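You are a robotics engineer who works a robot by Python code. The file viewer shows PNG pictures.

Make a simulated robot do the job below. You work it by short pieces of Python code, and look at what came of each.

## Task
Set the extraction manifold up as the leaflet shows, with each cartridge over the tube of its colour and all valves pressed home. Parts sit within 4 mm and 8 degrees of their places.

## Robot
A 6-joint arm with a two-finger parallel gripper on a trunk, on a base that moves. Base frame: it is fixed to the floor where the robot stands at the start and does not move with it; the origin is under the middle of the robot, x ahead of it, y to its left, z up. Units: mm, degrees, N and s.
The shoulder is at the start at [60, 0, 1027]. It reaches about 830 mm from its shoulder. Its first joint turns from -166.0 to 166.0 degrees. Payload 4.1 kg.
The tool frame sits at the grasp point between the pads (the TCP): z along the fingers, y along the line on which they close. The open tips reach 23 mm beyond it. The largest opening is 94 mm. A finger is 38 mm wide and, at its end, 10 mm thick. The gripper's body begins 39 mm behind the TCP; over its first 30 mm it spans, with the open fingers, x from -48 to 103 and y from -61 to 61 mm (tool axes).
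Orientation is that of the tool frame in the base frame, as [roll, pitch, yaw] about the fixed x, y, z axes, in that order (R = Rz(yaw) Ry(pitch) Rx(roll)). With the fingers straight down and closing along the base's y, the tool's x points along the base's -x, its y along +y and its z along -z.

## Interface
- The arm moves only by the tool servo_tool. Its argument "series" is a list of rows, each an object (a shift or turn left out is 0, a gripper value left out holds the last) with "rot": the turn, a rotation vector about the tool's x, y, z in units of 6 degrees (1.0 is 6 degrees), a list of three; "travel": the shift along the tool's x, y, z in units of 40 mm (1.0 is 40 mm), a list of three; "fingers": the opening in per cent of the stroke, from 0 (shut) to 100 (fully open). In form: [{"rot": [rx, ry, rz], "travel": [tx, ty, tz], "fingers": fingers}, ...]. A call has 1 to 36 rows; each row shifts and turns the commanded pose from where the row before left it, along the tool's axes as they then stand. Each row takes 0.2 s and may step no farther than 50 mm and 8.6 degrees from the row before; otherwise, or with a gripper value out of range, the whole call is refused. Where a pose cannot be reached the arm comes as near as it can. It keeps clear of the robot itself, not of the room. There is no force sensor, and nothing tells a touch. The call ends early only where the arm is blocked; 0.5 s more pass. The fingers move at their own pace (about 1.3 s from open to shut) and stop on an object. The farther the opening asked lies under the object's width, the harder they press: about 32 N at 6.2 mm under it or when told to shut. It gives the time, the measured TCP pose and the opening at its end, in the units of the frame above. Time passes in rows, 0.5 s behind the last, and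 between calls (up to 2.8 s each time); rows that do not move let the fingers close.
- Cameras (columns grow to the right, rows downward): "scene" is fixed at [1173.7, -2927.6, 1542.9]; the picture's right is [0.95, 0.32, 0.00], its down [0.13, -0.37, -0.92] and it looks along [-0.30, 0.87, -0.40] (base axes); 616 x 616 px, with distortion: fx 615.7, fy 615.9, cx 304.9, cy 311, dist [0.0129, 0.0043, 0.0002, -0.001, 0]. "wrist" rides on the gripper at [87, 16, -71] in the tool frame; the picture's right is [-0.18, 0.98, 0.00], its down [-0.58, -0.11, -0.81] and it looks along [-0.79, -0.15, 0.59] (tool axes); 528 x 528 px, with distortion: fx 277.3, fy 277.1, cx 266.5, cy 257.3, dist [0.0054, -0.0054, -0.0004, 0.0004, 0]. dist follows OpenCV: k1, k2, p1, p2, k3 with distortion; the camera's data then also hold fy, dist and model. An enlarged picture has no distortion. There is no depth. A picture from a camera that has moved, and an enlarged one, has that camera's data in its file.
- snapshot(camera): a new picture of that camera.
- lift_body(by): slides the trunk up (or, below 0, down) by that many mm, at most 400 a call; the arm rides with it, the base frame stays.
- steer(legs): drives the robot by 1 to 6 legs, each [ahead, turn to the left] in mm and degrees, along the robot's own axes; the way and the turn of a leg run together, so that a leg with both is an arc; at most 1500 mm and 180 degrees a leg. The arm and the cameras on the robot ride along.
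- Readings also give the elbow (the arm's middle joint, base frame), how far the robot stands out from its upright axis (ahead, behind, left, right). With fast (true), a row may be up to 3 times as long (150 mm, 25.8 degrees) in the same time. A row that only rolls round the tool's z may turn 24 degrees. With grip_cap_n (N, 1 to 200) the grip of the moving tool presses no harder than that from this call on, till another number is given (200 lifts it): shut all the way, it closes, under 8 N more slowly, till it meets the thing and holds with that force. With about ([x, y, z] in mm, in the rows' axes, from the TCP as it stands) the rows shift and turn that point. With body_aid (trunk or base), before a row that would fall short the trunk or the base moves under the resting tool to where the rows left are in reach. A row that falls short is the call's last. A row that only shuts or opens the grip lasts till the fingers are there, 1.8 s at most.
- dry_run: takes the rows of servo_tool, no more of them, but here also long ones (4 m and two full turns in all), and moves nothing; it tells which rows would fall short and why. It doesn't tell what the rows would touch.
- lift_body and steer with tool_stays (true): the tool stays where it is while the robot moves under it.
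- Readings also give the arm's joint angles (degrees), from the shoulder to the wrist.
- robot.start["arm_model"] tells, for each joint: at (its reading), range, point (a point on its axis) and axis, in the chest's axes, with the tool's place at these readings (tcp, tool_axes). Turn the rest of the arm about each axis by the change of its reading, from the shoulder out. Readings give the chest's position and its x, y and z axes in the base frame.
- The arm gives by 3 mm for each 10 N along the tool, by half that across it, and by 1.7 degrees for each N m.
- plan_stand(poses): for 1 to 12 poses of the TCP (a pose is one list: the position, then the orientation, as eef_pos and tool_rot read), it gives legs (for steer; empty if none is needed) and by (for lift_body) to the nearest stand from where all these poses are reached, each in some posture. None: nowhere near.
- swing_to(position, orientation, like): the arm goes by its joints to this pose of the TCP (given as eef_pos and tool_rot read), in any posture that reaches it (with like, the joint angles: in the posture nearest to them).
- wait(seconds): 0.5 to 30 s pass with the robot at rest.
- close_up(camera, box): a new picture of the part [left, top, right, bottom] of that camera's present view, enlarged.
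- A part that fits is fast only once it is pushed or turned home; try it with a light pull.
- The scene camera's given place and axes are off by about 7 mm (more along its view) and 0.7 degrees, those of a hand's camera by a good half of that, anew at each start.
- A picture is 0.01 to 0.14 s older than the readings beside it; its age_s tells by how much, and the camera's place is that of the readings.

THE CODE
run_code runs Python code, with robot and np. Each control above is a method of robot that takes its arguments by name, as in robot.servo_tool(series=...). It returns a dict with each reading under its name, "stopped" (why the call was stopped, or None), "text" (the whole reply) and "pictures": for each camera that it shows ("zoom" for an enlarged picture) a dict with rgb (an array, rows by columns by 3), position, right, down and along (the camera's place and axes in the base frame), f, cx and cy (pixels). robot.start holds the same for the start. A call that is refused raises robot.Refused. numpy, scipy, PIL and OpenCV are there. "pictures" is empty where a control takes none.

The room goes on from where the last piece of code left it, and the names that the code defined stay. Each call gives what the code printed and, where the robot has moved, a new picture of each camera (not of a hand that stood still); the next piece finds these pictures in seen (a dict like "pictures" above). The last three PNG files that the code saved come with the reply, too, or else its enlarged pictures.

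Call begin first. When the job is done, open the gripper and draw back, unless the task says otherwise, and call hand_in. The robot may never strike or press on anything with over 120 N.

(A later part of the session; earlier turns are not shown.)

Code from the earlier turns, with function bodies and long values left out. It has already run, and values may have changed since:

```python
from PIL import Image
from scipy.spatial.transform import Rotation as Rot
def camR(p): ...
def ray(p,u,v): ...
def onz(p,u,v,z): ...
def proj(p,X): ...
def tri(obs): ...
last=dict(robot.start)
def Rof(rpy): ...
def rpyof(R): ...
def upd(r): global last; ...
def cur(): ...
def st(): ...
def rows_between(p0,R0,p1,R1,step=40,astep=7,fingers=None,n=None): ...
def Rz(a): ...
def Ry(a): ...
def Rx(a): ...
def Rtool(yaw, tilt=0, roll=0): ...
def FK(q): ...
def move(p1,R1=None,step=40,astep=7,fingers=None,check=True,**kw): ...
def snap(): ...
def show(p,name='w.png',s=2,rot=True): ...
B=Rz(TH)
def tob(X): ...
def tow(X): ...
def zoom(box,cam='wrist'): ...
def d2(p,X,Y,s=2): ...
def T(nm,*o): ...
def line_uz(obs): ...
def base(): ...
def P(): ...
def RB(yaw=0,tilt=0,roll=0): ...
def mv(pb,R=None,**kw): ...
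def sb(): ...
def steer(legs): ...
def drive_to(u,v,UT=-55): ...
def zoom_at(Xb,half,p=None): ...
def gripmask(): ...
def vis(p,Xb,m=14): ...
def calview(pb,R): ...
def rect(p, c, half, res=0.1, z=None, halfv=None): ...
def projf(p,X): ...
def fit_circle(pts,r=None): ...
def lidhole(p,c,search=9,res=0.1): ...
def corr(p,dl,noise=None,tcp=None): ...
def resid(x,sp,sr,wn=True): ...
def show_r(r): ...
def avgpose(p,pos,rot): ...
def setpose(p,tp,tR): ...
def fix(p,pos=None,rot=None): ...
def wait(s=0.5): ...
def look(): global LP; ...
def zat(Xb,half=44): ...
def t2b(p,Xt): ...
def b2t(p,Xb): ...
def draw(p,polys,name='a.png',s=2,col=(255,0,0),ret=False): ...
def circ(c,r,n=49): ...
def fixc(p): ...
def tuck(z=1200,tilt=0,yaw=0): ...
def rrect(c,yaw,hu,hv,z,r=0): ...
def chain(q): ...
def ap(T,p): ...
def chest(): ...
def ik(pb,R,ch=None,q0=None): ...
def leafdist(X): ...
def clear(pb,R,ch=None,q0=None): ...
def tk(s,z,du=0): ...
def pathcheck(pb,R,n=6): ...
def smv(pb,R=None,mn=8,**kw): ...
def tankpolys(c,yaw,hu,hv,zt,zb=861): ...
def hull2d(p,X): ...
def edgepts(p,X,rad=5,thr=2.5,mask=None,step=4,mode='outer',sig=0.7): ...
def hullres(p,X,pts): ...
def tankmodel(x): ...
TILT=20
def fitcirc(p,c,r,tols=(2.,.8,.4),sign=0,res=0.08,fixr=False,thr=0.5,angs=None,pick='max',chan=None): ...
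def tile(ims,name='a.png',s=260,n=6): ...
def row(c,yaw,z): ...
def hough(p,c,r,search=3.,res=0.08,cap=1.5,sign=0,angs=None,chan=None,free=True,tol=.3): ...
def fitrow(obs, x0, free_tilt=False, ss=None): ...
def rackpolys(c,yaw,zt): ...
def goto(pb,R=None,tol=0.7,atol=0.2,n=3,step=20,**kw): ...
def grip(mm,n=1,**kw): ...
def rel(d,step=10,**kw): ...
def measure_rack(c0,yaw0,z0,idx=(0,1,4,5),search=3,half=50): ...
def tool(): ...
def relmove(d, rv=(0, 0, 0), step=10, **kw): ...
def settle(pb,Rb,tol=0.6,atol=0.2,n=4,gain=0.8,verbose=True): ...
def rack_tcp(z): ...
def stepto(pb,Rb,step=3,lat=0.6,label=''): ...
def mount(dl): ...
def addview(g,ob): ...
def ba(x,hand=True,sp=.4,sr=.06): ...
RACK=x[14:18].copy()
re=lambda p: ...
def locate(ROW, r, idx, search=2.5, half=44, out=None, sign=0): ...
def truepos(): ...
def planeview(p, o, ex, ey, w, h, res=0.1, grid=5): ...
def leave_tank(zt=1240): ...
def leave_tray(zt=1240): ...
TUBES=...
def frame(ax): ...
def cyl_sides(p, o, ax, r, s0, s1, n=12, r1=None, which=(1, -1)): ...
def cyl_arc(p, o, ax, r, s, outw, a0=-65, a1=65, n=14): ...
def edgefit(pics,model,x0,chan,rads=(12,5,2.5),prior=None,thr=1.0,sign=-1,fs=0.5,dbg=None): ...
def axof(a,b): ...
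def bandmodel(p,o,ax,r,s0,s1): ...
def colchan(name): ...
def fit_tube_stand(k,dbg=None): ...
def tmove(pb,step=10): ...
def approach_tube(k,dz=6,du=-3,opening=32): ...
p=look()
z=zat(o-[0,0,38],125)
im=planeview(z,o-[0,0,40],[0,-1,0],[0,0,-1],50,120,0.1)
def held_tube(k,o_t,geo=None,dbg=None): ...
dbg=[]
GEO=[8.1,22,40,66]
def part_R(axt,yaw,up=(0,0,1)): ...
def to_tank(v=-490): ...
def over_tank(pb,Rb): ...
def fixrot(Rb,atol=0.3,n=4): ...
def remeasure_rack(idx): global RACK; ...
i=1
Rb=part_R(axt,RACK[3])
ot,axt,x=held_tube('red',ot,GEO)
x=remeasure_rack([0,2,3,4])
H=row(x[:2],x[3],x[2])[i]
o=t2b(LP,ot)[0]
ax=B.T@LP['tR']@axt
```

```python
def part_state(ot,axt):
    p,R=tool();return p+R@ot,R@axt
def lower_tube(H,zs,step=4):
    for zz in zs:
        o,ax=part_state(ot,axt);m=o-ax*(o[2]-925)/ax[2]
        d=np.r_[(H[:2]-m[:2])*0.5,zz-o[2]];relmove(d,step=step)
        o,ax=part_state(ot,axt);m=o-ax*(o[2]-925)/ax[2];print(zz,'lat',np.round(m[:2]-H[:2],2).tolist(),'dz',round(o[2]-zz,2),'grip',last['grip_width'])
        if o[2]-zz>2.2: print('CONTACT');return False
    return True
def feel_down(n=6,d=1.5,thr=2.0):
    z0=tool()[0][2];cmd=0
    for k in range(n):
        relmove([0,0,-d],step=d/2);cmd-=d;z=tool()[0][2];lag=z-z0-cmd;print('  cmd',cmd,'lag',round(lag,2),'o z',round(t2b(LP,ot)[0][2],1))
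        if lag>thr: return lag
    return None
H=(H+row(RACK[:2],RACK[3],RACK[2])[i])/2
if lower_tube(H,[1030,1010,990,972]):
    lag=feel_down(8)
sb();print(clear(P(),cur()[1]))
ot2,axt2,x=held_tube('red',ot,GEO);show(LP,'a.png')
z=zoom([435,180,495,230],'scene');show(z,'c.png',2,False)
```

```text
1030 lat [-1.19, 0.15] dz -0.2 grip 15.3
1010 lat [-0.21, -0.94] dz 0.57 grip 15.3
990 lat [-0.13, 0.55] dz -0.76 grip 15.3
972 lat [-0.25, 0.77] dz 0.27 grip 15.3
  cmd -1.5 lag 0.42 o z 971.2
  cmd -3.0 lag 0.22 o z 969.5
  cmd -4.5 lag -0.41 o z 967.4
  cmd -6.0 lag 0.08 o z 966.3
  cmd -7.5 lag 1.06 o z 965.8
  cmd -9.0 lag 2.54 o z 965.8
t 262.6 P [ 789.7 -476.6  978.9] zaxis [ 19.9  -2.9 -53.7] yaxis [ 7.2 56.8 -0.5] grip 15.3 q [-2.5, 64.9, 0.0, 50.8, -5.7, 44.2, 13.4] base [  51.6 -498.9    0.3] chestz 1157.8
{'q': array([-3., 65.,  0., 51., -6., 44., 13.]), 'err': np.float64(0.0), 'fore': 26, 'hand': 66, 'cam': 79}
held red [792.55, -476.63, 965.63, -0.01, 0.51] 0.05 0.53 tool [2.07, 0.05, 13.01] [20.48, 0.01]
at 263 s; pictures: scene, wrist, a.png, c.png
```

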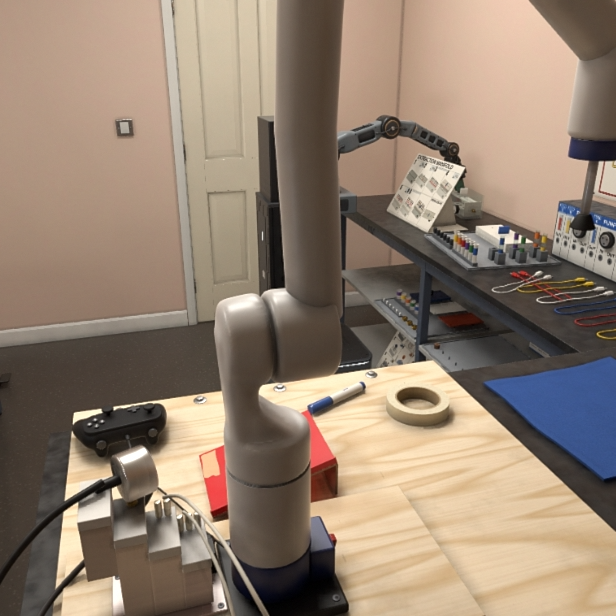

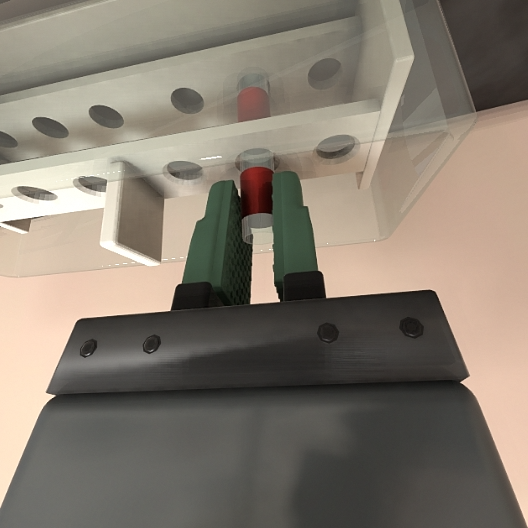

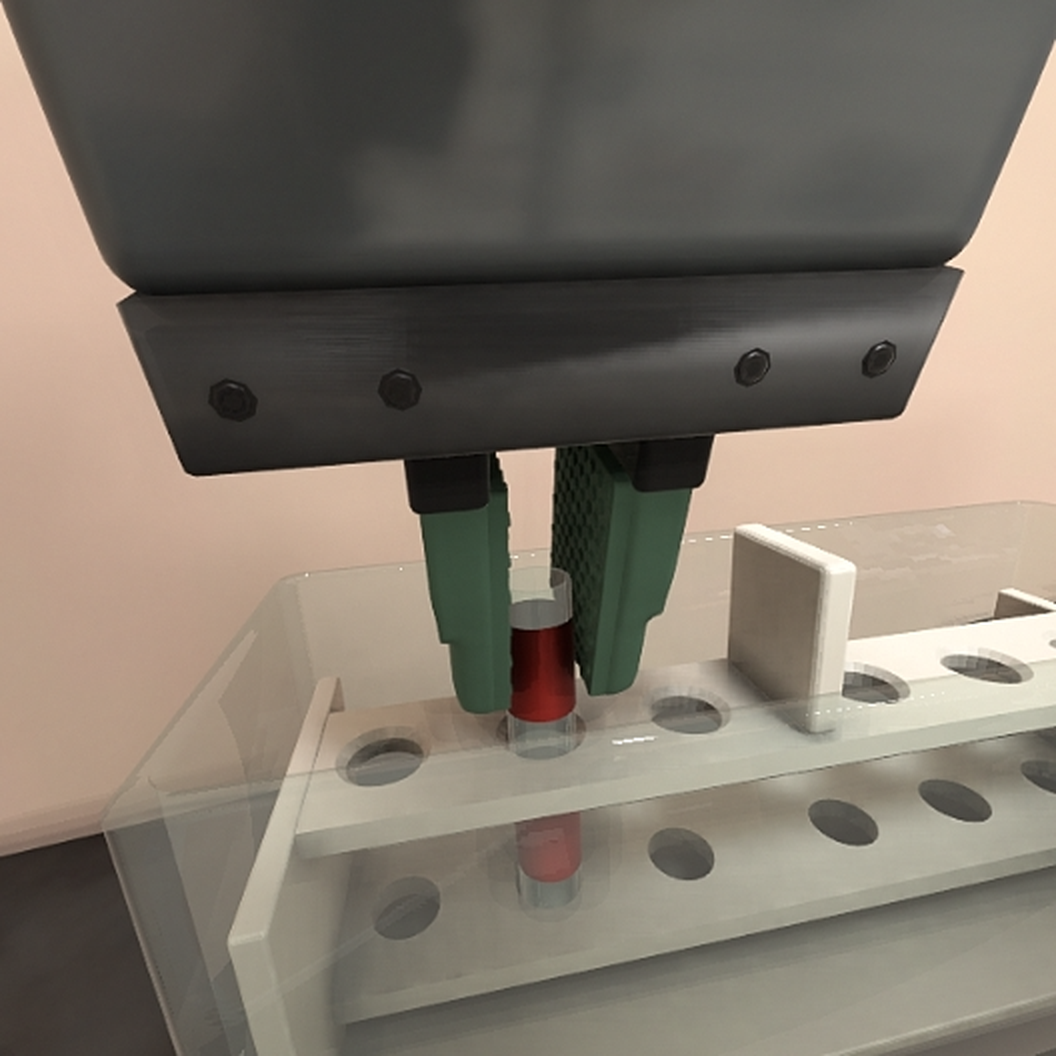

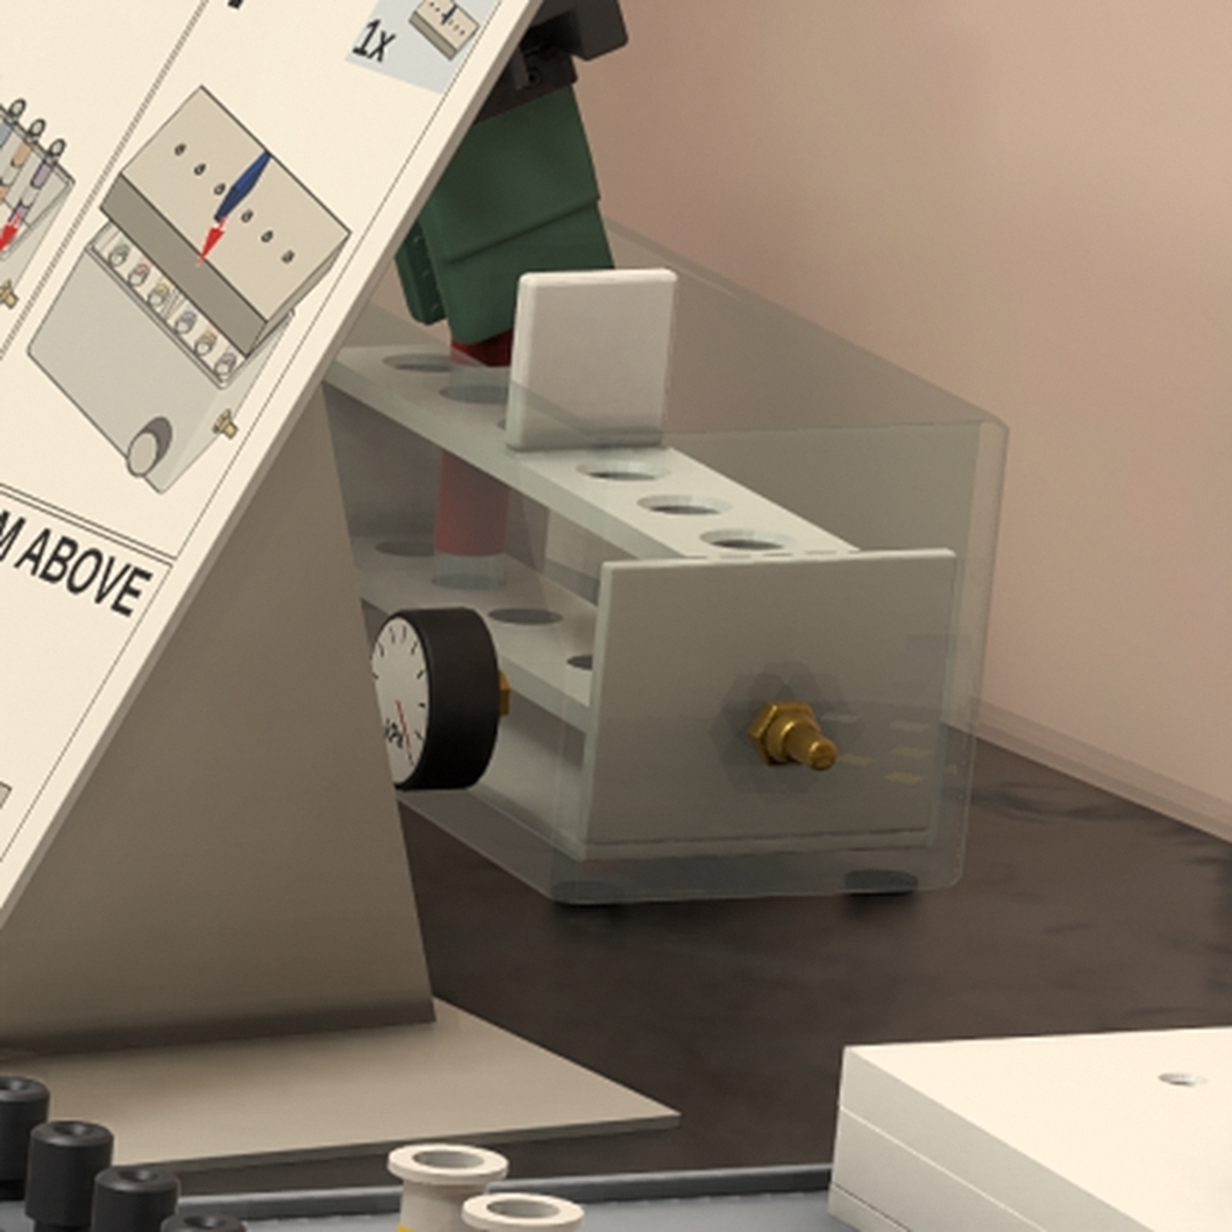

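```python
def release(lag,w,up=35):
    if lag: relmove([0,0,lag-0.3])
    print('open',grip(w,2));relmove([0,0,12],step=3);relmove([0,0,up-12],step=8)
release(lag,22)
relmove([-6,0,35]);look();z=zat(np.r_[H[:2],950],130);show(z,'b.png')
remeasure_rack([0,2,3,4])
def to_tubes(k):
    leave_tank();drive_to(-20 if TUBES[k][0]<560 else 45,TUBES[k][1])
    smv([TUBES[k][0]-12,TUBES[k][1],1120],RB(0,TILT))
to_tubes('blue');approach_tube('blue',dz=14,du=2);sb()
```

```text
open 22.0
  rack seen [785.45, -536.2, 936.13, -7.36] 0.04 [0, 2, 3, 4]
base [  -20.3 -1276.4    -0.1]
blue [523.35, -1277.14, 957.32, 0.14, 0.03, 8.22, 22.18] 0.19 1.0
blue [525.71, -1278.92, 957.31, -0.04, 0.06, 8.42, 22.81] 0.18 1.0
band top in tool [ 9.2 -1.2 22.2] P [ 1.4 -0.5  2. ]
t 293.6 P [  528.3 -1278.4   979.9] zaxis [ 19.8  -0.3 -53.8] yaxis [ 0.3 57.3 -0.2] grip 32.1 q [0.3, 33.2, 0.0, 111.2, -0.3, 15.4, 0.2] base [  -19.9 -1276.4    -0.1] chestz 1157.3
at 294 s; pictures: scene, wrist, b.png, a.png
```

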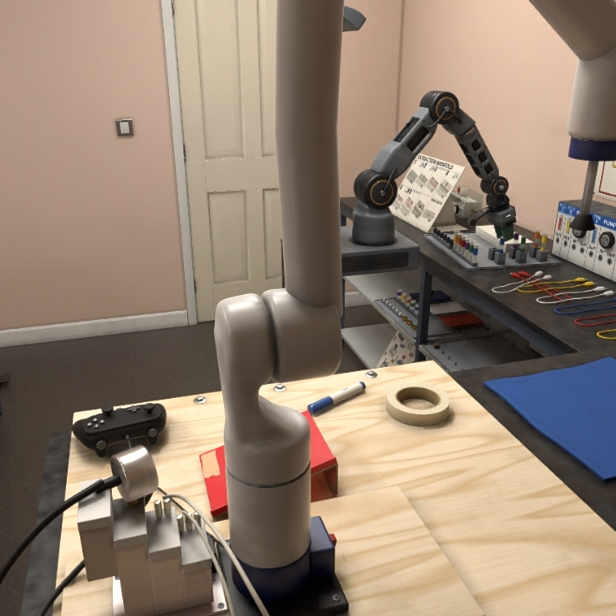

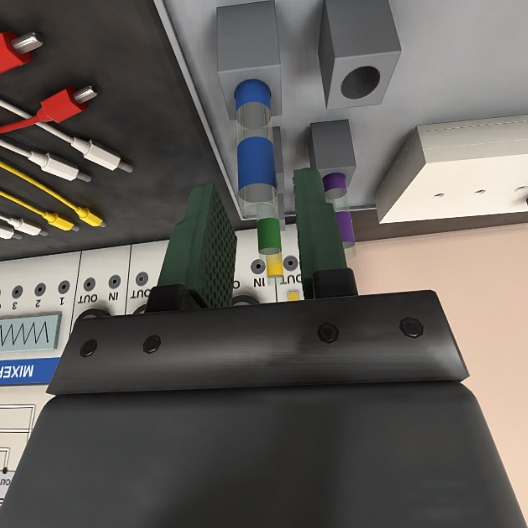

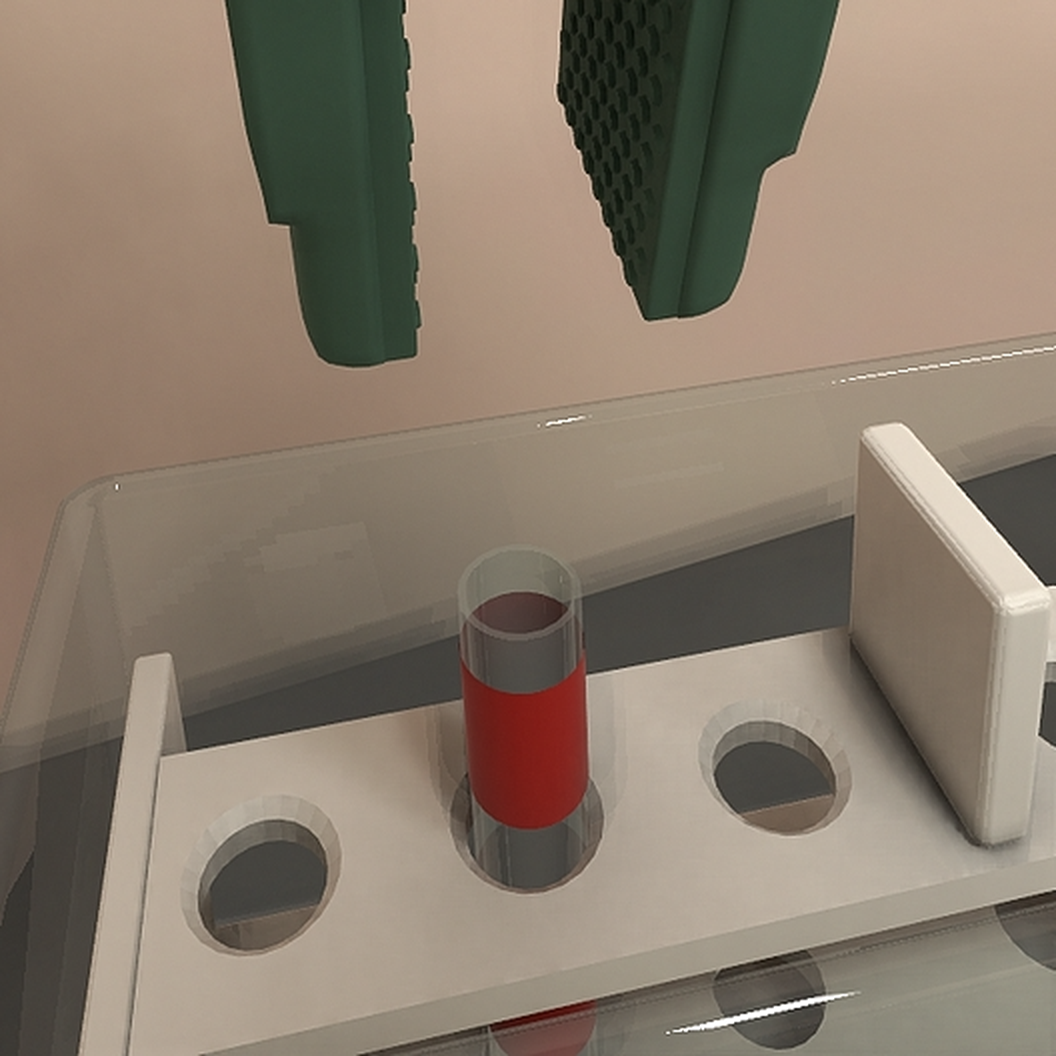

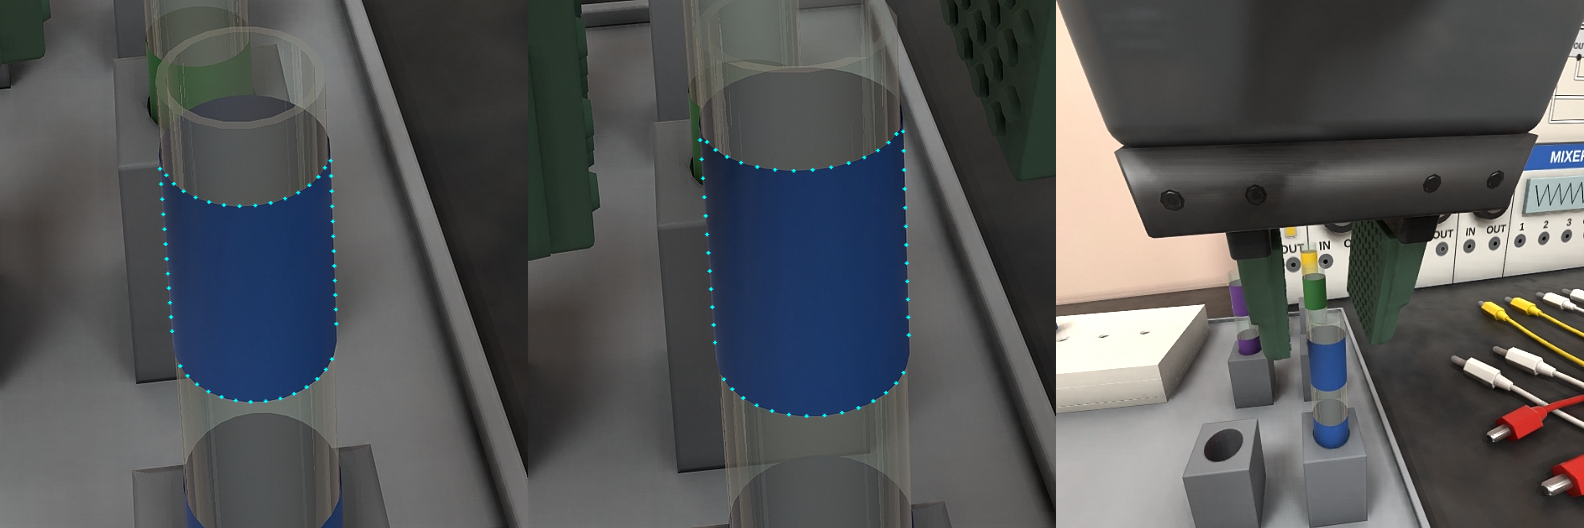

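```python
def fit_tube_stand(k,dbg=None):
    z=zat([*TUBES[k],945],50)
    m=lambda x,p:bandmodel(p,x[:3],axof(x[3],x[4]),8.11,0,22)
    x,e,fr=edgefit([z],m,[*TUBES[k],957.3,0,0],colchan(k),rads=(30,15,6,3),prior=lambda x:np.array([x[3]*2,x[4]*.1,(x[2]-957.3)*.5]),thr=2,dbg=dbg)
    print(k,np.round(x,2).tolist(),round(e,2),round(fr,2));assert fr>0.6;TUBES[k]=list(x[:2]);return x
def trim_tube(k,dz,du,dbg=None):
    for it in range(2):
        look();x=fit_tube_stand(k,dbg if it==0 else None);d=x[:3]+[du,0,8+dz]-tob(LP['tp']);print('  trim',d)
        if abs(d[1])<0.6 and abs(d[0])<1.2 and abs(d[2])<1.2: break
        relmove(d)
    return b2t(LP,x[:3])[0]
def approach_tube(k,dz=6,du=-3,opening=32):
    dbg=[]
    smv([TUBES[k][0]-12,TUBES[k][1],1060],RB(0,TILT));grip(opening)
    smv([TUBES[k][0]-8,TUBES[k][1],1012],RB(0,TILT),step=20);look();x=fit_tube_stand(k,dbg)
    G=x[:3]+[du,0,8+dz]
    p,R=tool();relmove(G+[0,0,28]-p);relmove([0,0,-28],step=7)
    o=trim_tube(k,dz,du,dbg)
    look();dbg.append(LP['rgb'][::-1,::-1]);tile(dbg,'a.png',400,3);return o
def lift_tube(k,o):
    w=grip(0,3,grip_cap_n=15);print('grip',w);assert 13<w<17
    relmove([0,0,15],step=3);relmove([0,0,45],step=8);relmove([0,0,70],step=15)
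    dbg=[];r=held_tube(k,o*[1,0,1],GEO,dbg=dbg);dbg.append(LP['rgb'][::-1,::-1]);tile(dbg,'b.png',400,3);return r
o=trim_tube('blue',14,2);print(o)
ot,axt,x=lift_tube('blue',o)
```

```text
blue [522.41, -1277.11, 958.18, -0.04, 0.09] 0.05 1.0
  trim [-3.3  1.1  0.1]
blue [522.11, -1277.14, 957.58, 0.01, 0.07] 0.21 1.0
  trim [0.9 0.  0.5]
[ 8.5  0.1 19.9]
grip 14.7
held blue [521.72, -1277.81, 1087.88, -0.05, 0.2] 0.22 0.98 tool [8.76, 0.13, 19.5] [20.14, 0.05]
at 300 s; pictures: scene, wrist, b.png
```

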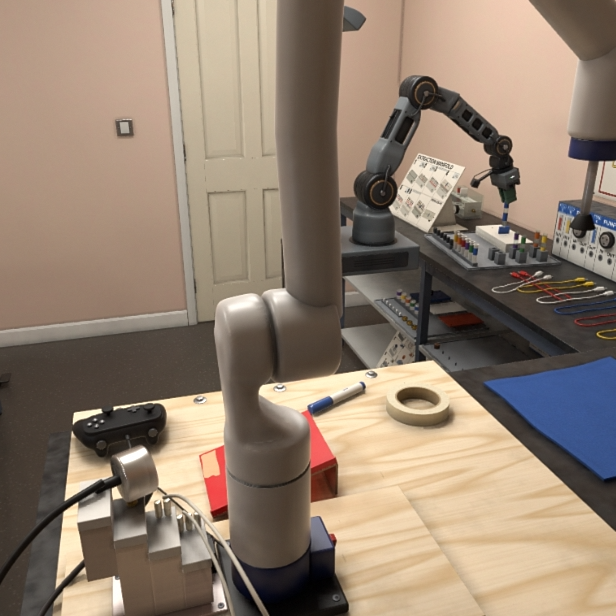

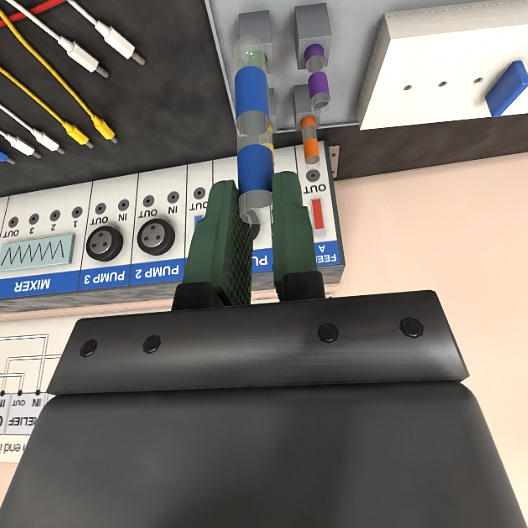

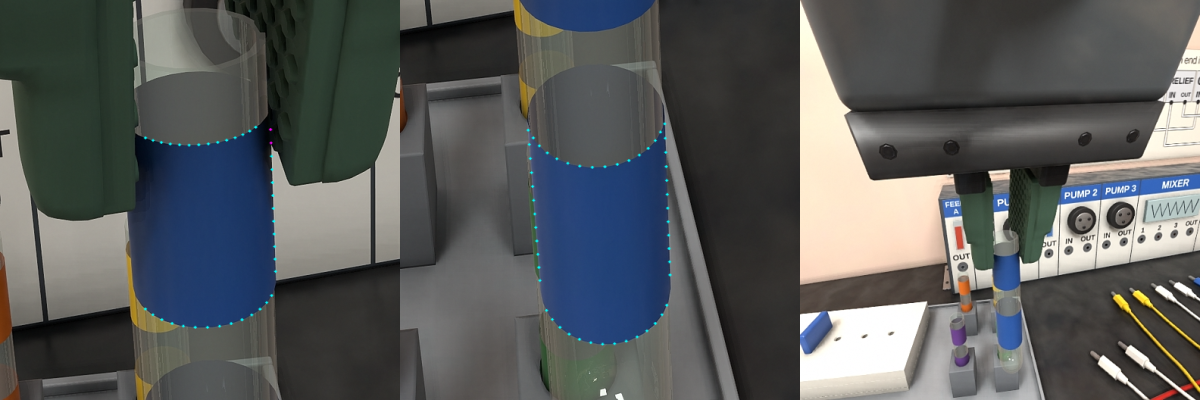

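```python
def lower_tube(H,zs,step=4,zr=915):
    for zz in zs:
        o,ax=part_state(ot,axt);m=o-ax*(o[2]-zr)/ax[2]
        d=np.r_[(H[:2]-m[:2])*0.5,zz-o[2]];relmove(d,step=step)
        o,ax=part_state(ot,axt);m=o-ax*(o[2]-zr)/ax[2];print(zz,'lat',np.round(m[:2]-H[:2],2).tolist(),'dz',round(o[2]-zz,2),'grip',last['grip_width'])
        if o[2]-zz>2.5: print('CONTACT');return False
    return True
RSEEN=[RACK.copy(),np.array([785.66,-536.67,935.59,-7.41]),np.array([785.45,-536.2,936.13,-7.36])]
def hover_tube(k,i,free,lean=0):
    global ot,axt,RACK
    to_tank(-490 if i<3 else -540)
    up=Rz(RACK[3])@[0,np.tan(np.radians(lean)),1]
    Rb=part_R(axt,RACK[3],up);H=row(RACK[:2],RACK[3],RACK[2])[i]
    tgt=np.r_[H[:2],915]+up*(1048-915)-Rb@ot
    over_tank(tgt+[0,0,32 if i in (2,3) else 0],Rb);print('rot err',fixrot(Rb))
    if i in (2,3): tmove(tgt)
    ot,axt,x=held_tube(k,ot,GEO)
    if len(free)>=2:
        x=remeasure_rack(free)
        if np.linalg.norm(x[:2]-RACK[:2])<1.6: RSEEN.append(x);RACK=np.mean(RSEEN[-4:],0)
        else: print('RACK MOVED?');return None
    H=row(RACK[:2],RACK[3],RACK[2])[i];o,ax=part_state(ot,axt);print('tip - hole',o-ax*90-H)
    draw(LP,[circ(H,10.5),circ(o-ax*82,8)],'a.png');return H
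H=hover_tube('blue',3,[0,3,4,5],-1.2)
if H is not None:
    lower_tube(H,[1030,1010,986])
    z=zat(t2b(LP,[5,8,18])[0],70);show(z,'b.png')
```

```text
base [  49.9 -534.3   -0.2]
rot err [ 0.1  0.2 -0.1]
held blue [781.26, -563.57, 1047.07, -0.16, -1.13] 0.22 0.99 tool [8.68, 0.12, 19.59] [20.22, 0.02]
  hole 0 rejected None 0.0
  rack seen [784.83, -536.94, 935.31, -7.43] 0.01 [3, 4, 5]
tip - hole [-0.6 -1.4 21.3]
1030 lat [0.32, -0.71] dz 0.77 grip 14.8
1010 lat [-0.29, 0.05] dz 0.3 grip 14.8
986 lat [-1.01, -1.28] dz -0.14 grip 14.8
at 328 s; pictures: scene, wrist, a.png, b.png
```

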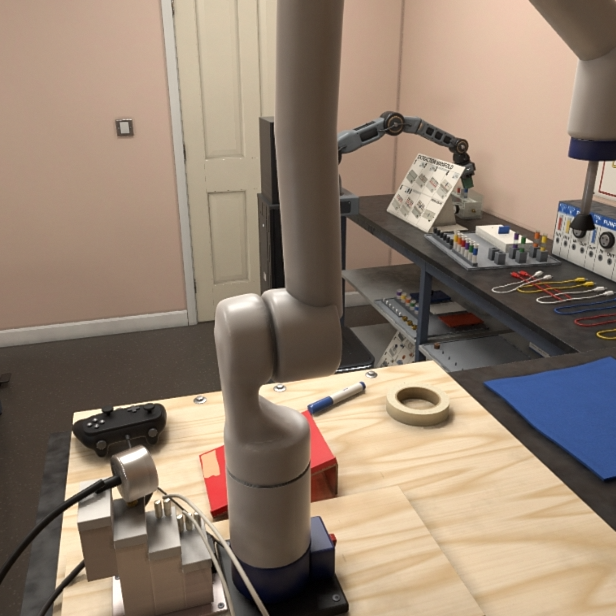

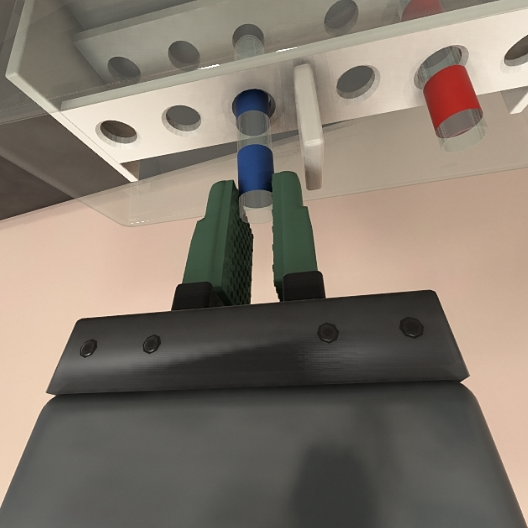

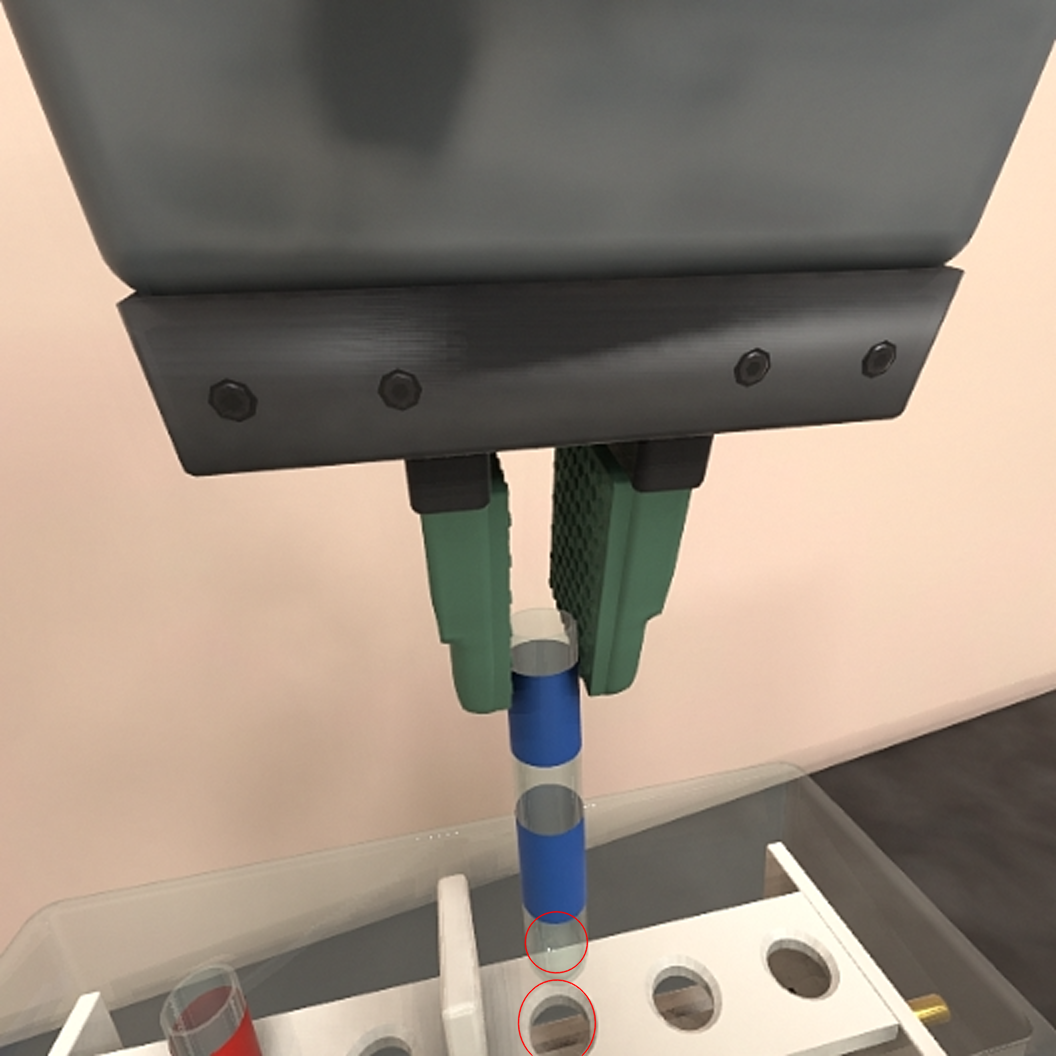

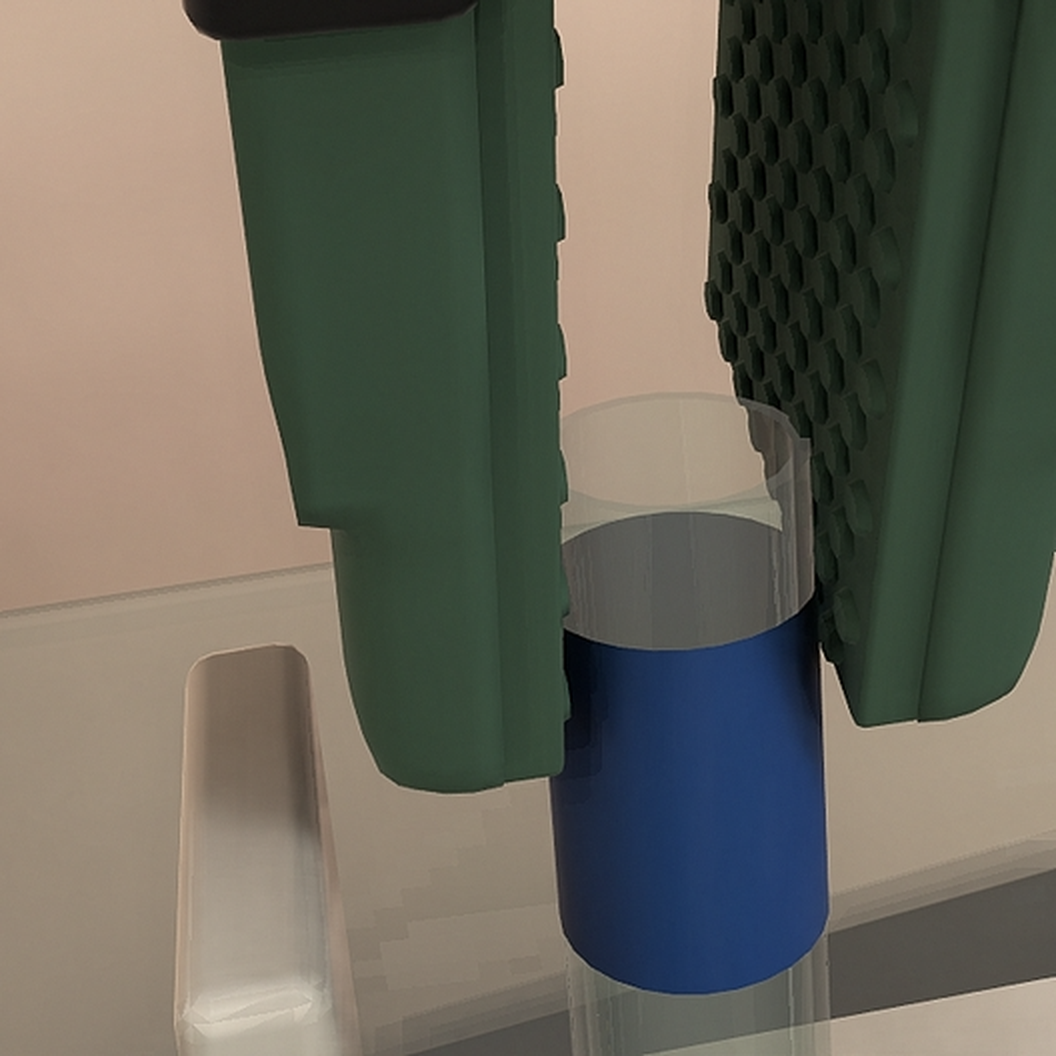

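```python
if lower_tube(H,[977,969],step=2):
    lag=feel_down(5,thr=1.6)
    z=zat(t2b(LP,[5,8,18])[0],70);ims=[z['rgb'][::-1,::-1]]
    oz=t2b(LP,ot)[0][2]
    if lag and oz<967.5:
        relmove([0,0,lag-0.3]);print(grip(18.4,3));look();ims.append(zat(t2b(LP,[5,8,18])[0],70)['rgb'][::-1,::-1])
        relmove([0,0,20],step=3);relmove([-6,0,45],step=10);look();ims.append(zat(np.r_[H[:2],950],130)['rgb'][::-1,::-1]);x=remeasure_rack([0,2,4,5])
    tile(ims,'a.png',528,3)
```

```text
977 lat [0.06, -0.68] dz 0.23 grip 14.8
969 lat [-0.0, -0.27] dz -0.32 grip 14.8
  cmd -1.5 lag 0.41 o z 967.6
  cmd -3.0 lag 0.29 o z 966.0
  cmd -4.5 lag 1.76 o z 965.9
18.7
  hole 0 rejected 10.586451361759798 0.2862866972883221
  rack seen [785.02, -534.64, 936.07, -7.52] 0.03 [2, 4, 5]
at 337 s; pictures: scene, wrist, a.png
```

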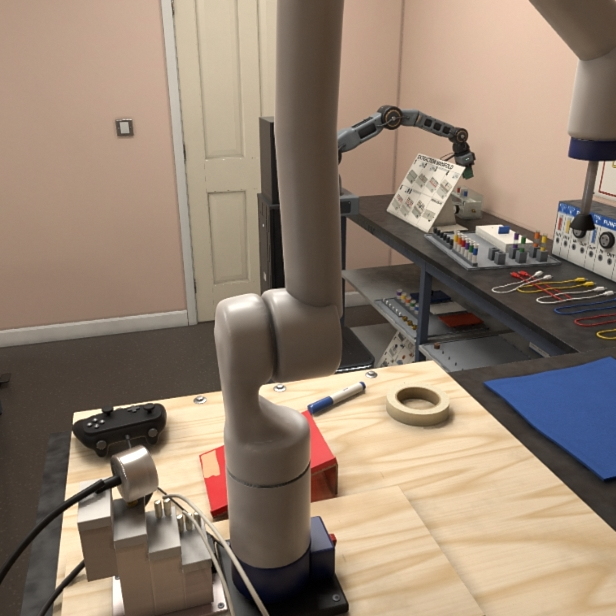

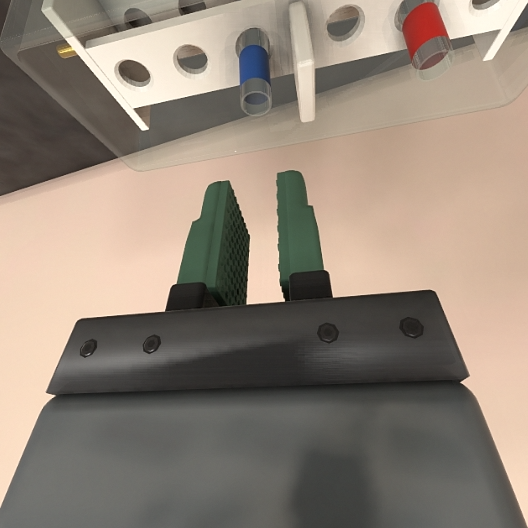

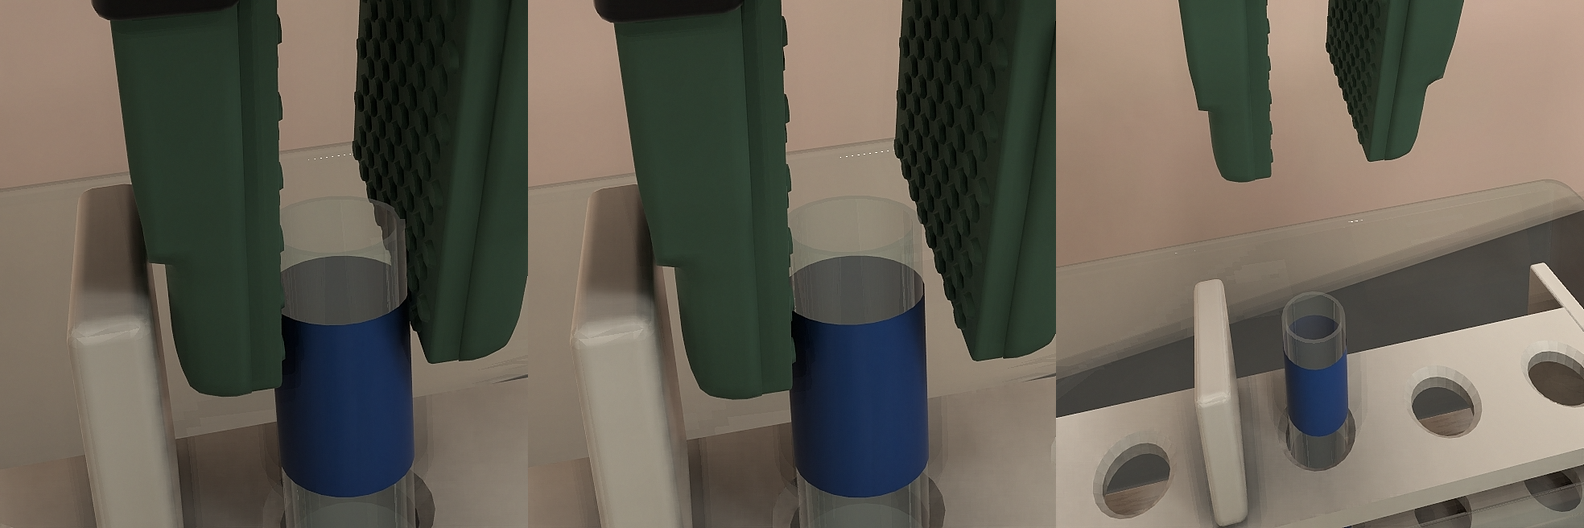

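```python
RSEEN=[x.copy()];RACK=x.copy()
to_tubes('yellow');o=approach_tube('yellow',dz=14,du=2);print(o);sb()
ot,axt,x=lift_tube('yellow',o)
```

```text
base [   47.9 -1303.8     0.2]
yellow [681.65, -1294.77, 958.29, -0.09, 0.02] 0.2 1.0
yellow [681.49, -1293.67, 958.24, 0.01, 0.12] 0.22 0.98
  trim [-0.2 -0.8  0.1]
yellow [681.16, -1294.11, 958.3, 0.01, 0.08] 0.22 0.98
  trim [ 0.4  0.5 -0.8]
[ 9.2  0.5 20.9]
t 363.3 P [  682.5 -1295.5   980.7] zaxis [ 19.3  -0.3 -53.9] yaxis [ 0.2 57.3 -0.3] grip 31.7 q [-0.8, 45.0, 0.0, 88.4, -1.2, 26.8, 2.1] base [   47.9 -1303.3     0.2] chestz 1157.0
grip 14.3
held yellow [681.12, -1293.16, 1089.47, -0.17, 0.02] 0.21 0.97 tool [9.2, 0.2, 20.58] [19.63, -0.15]
at 370 s; pictures: scene, wrist, a.png, b.png
```

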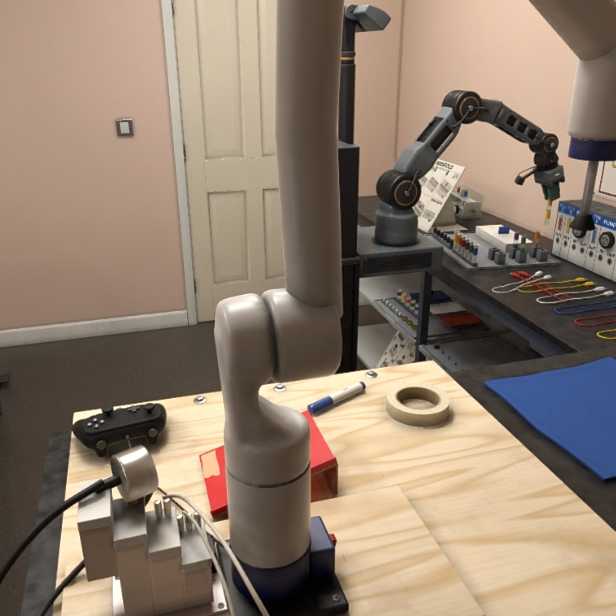

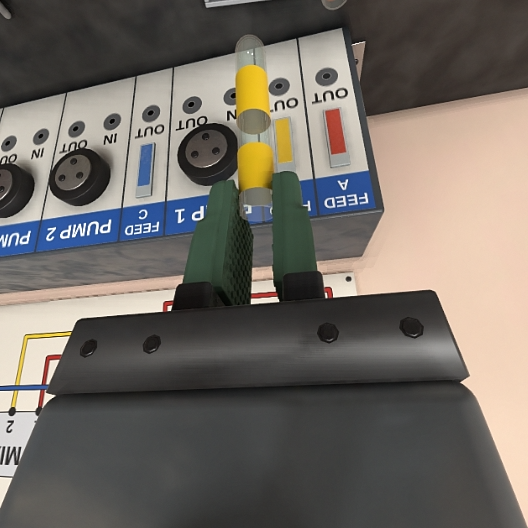

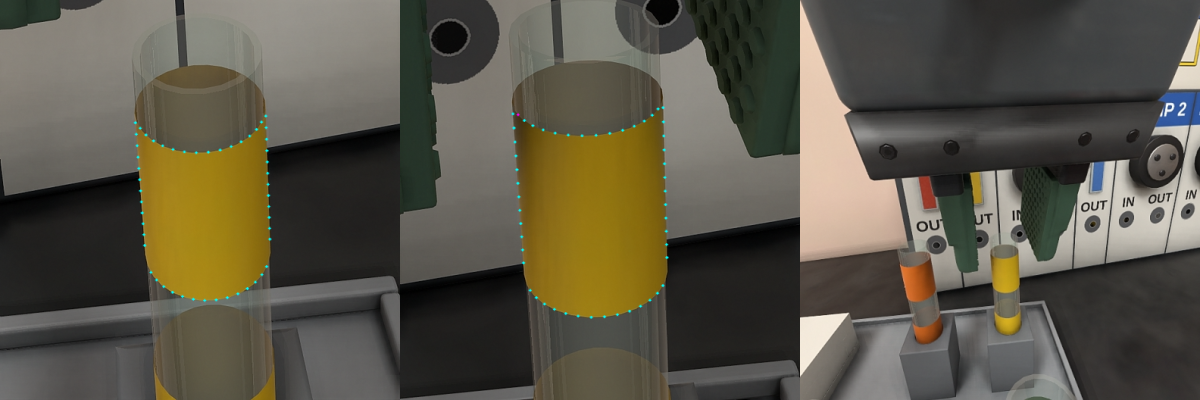

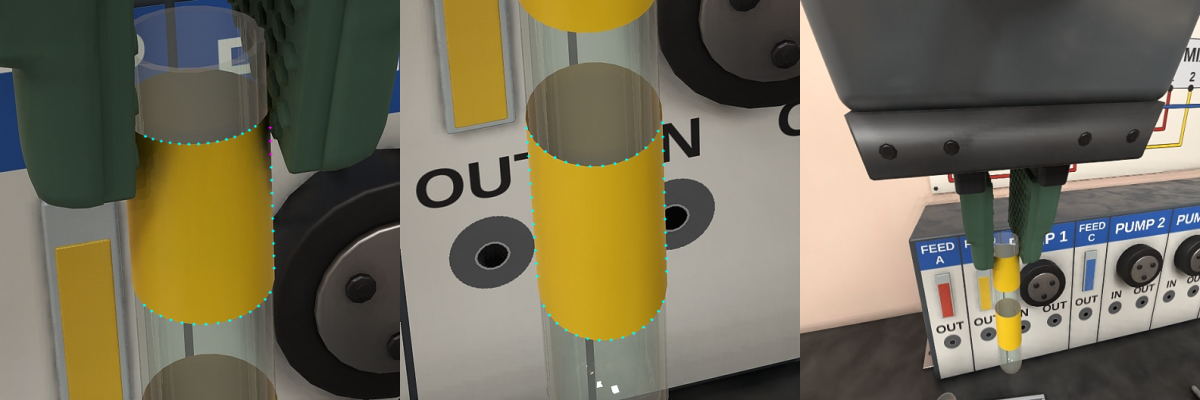

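```python
H=hover_tube('yellow',2,[2,4,5],1.2)
if H is not None:
    lower_tube(H,[1030,1010,986])
    z=zat(t2b(LP,[5,-8,18])[0],90);show(z,'b.png')
```

```text
base [  51.1 -499.5   -0.8]
rot err [-0.2 -0.2 -0. ]
held yellow [787.86, -509.25, 1046.49, 0.44, 1.23] 0.23 0.97 tool [9.24, 0.16, 20.54] [19.67, 0.04]
  rack seen [784.73, -535.49, 936.31, -7.48] 0.02 [2, 4, 5]
tip - hole [-0.8  0.1 20.3]
1030 lat [-0.62, 0.9] dz 0.08 grip 14.8
1010 lat [0.87, -0.2] dz -0.15 grip 14.8
986 lat [0.51, 0.67] dz 0.5 grip 14.8
at 398 s; pictures: scene, wrist, a.png, b.png
```

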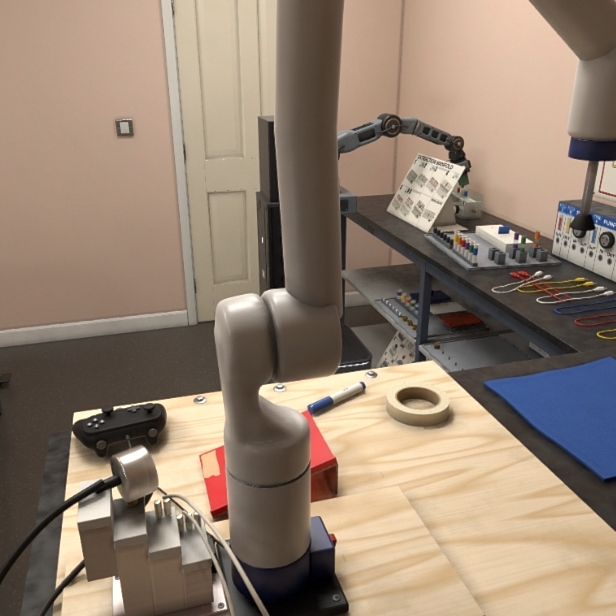

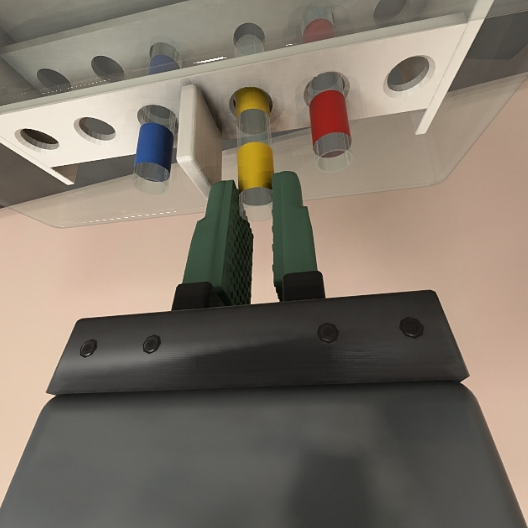

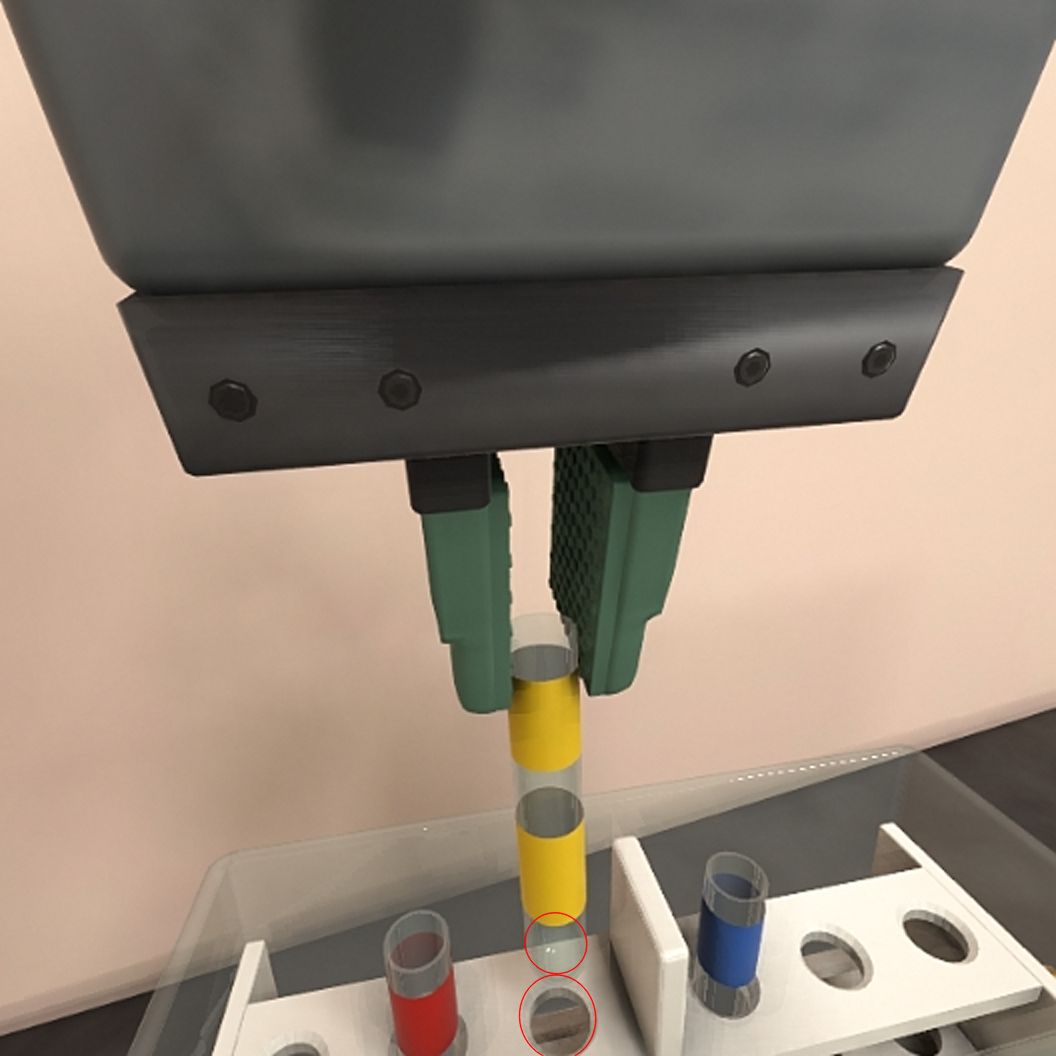

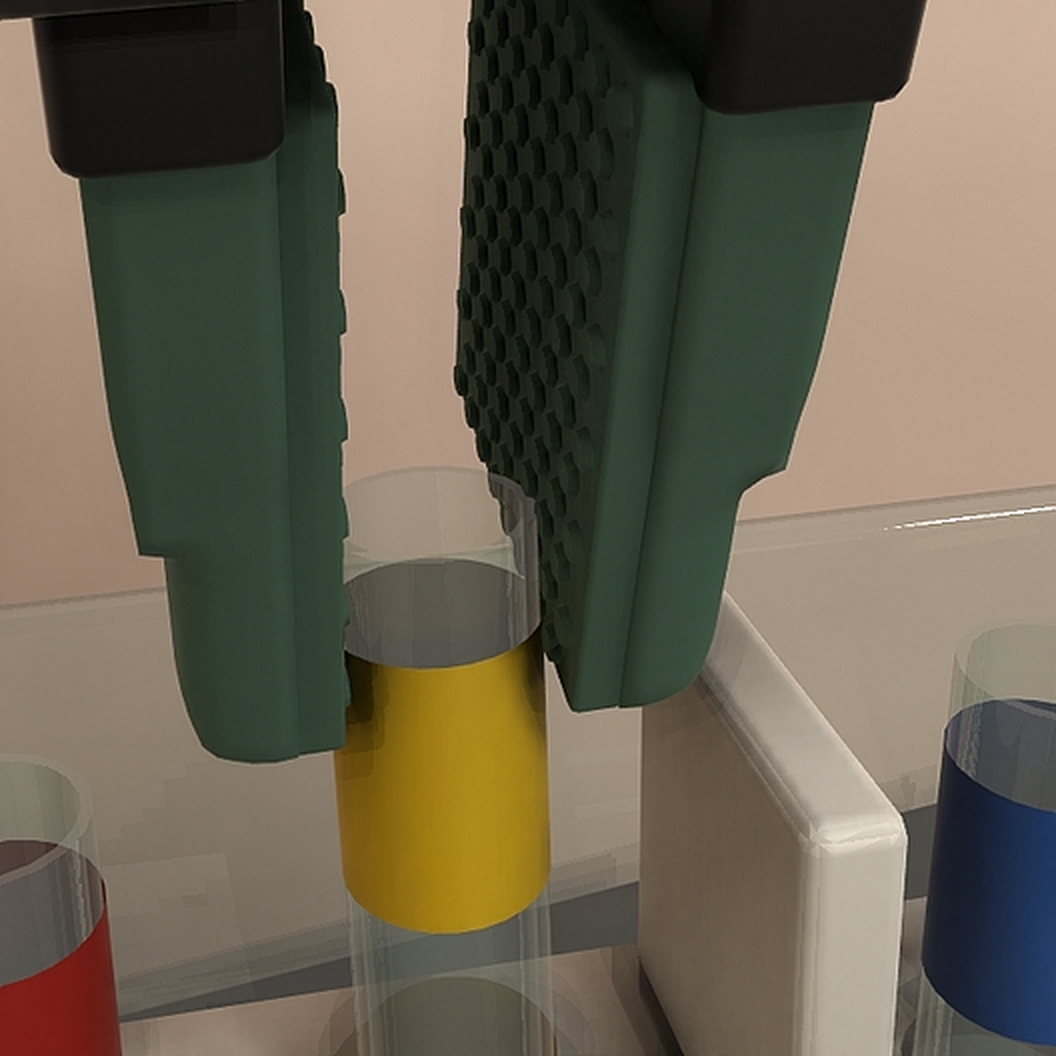

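```python
def seat_tube(H,w,free,zs=(977,969)):
    global RACK,RSEEN
    if not lower_tube(H,zs,step=2.5): return False
    lag=feel_down(5,thr=1.6);ims=[LP['rgb'][::-1,::-1]]
    oz=t2b(LP,ot)[0][2]
    if not(lag and oz<967.6): print('NOT SEATED',oz);tile(ims,'a.png',528,1);return False
    relmove([0,0,lag-0.3]);print('open',grip(w,3))
    relmove([0,0,24],step=3);relmove([-6,0,45],step=10);look();ims.append(zat(np.r_[H[:2],950],200)['rgb'][::-1,::-1])
    if len(free)>=2:
        x=remeasure_rack(free)
        if np.linalg.norm(x[:2]-RACK[:2])<1.0: RSEEN.append(x)
        else: RSEEN=[x]
        RACK=np.mean(RSEEN[-4:],0)
    tile(ims,'a.png',528,2);return True
print(seat_tube(H,18.4,[0,4,5]),RACK)
```

```text
977 lat [0.28, 0.97] dz 0.12 grip 14.8
969 lat [-0.63, 0.72] dz -0.04 grip 14.8
  cmd -1.5 lag -0.02 o z 967.4
  cmd -3.0 lag 1.07 o z 967.0
  cmd -4.5 lag 1.46 o z 965.9
  cmd -6.0 lag 2.95 o z 965.9
open 18.8
  rack seen [785.68, -535.52, 935.58, -7.46] 0.0 [0, 4, 5]
True [ 785.1 -535.2  936.    -7.5]
at 407 s; pictures: scene, wrist, a.png
```

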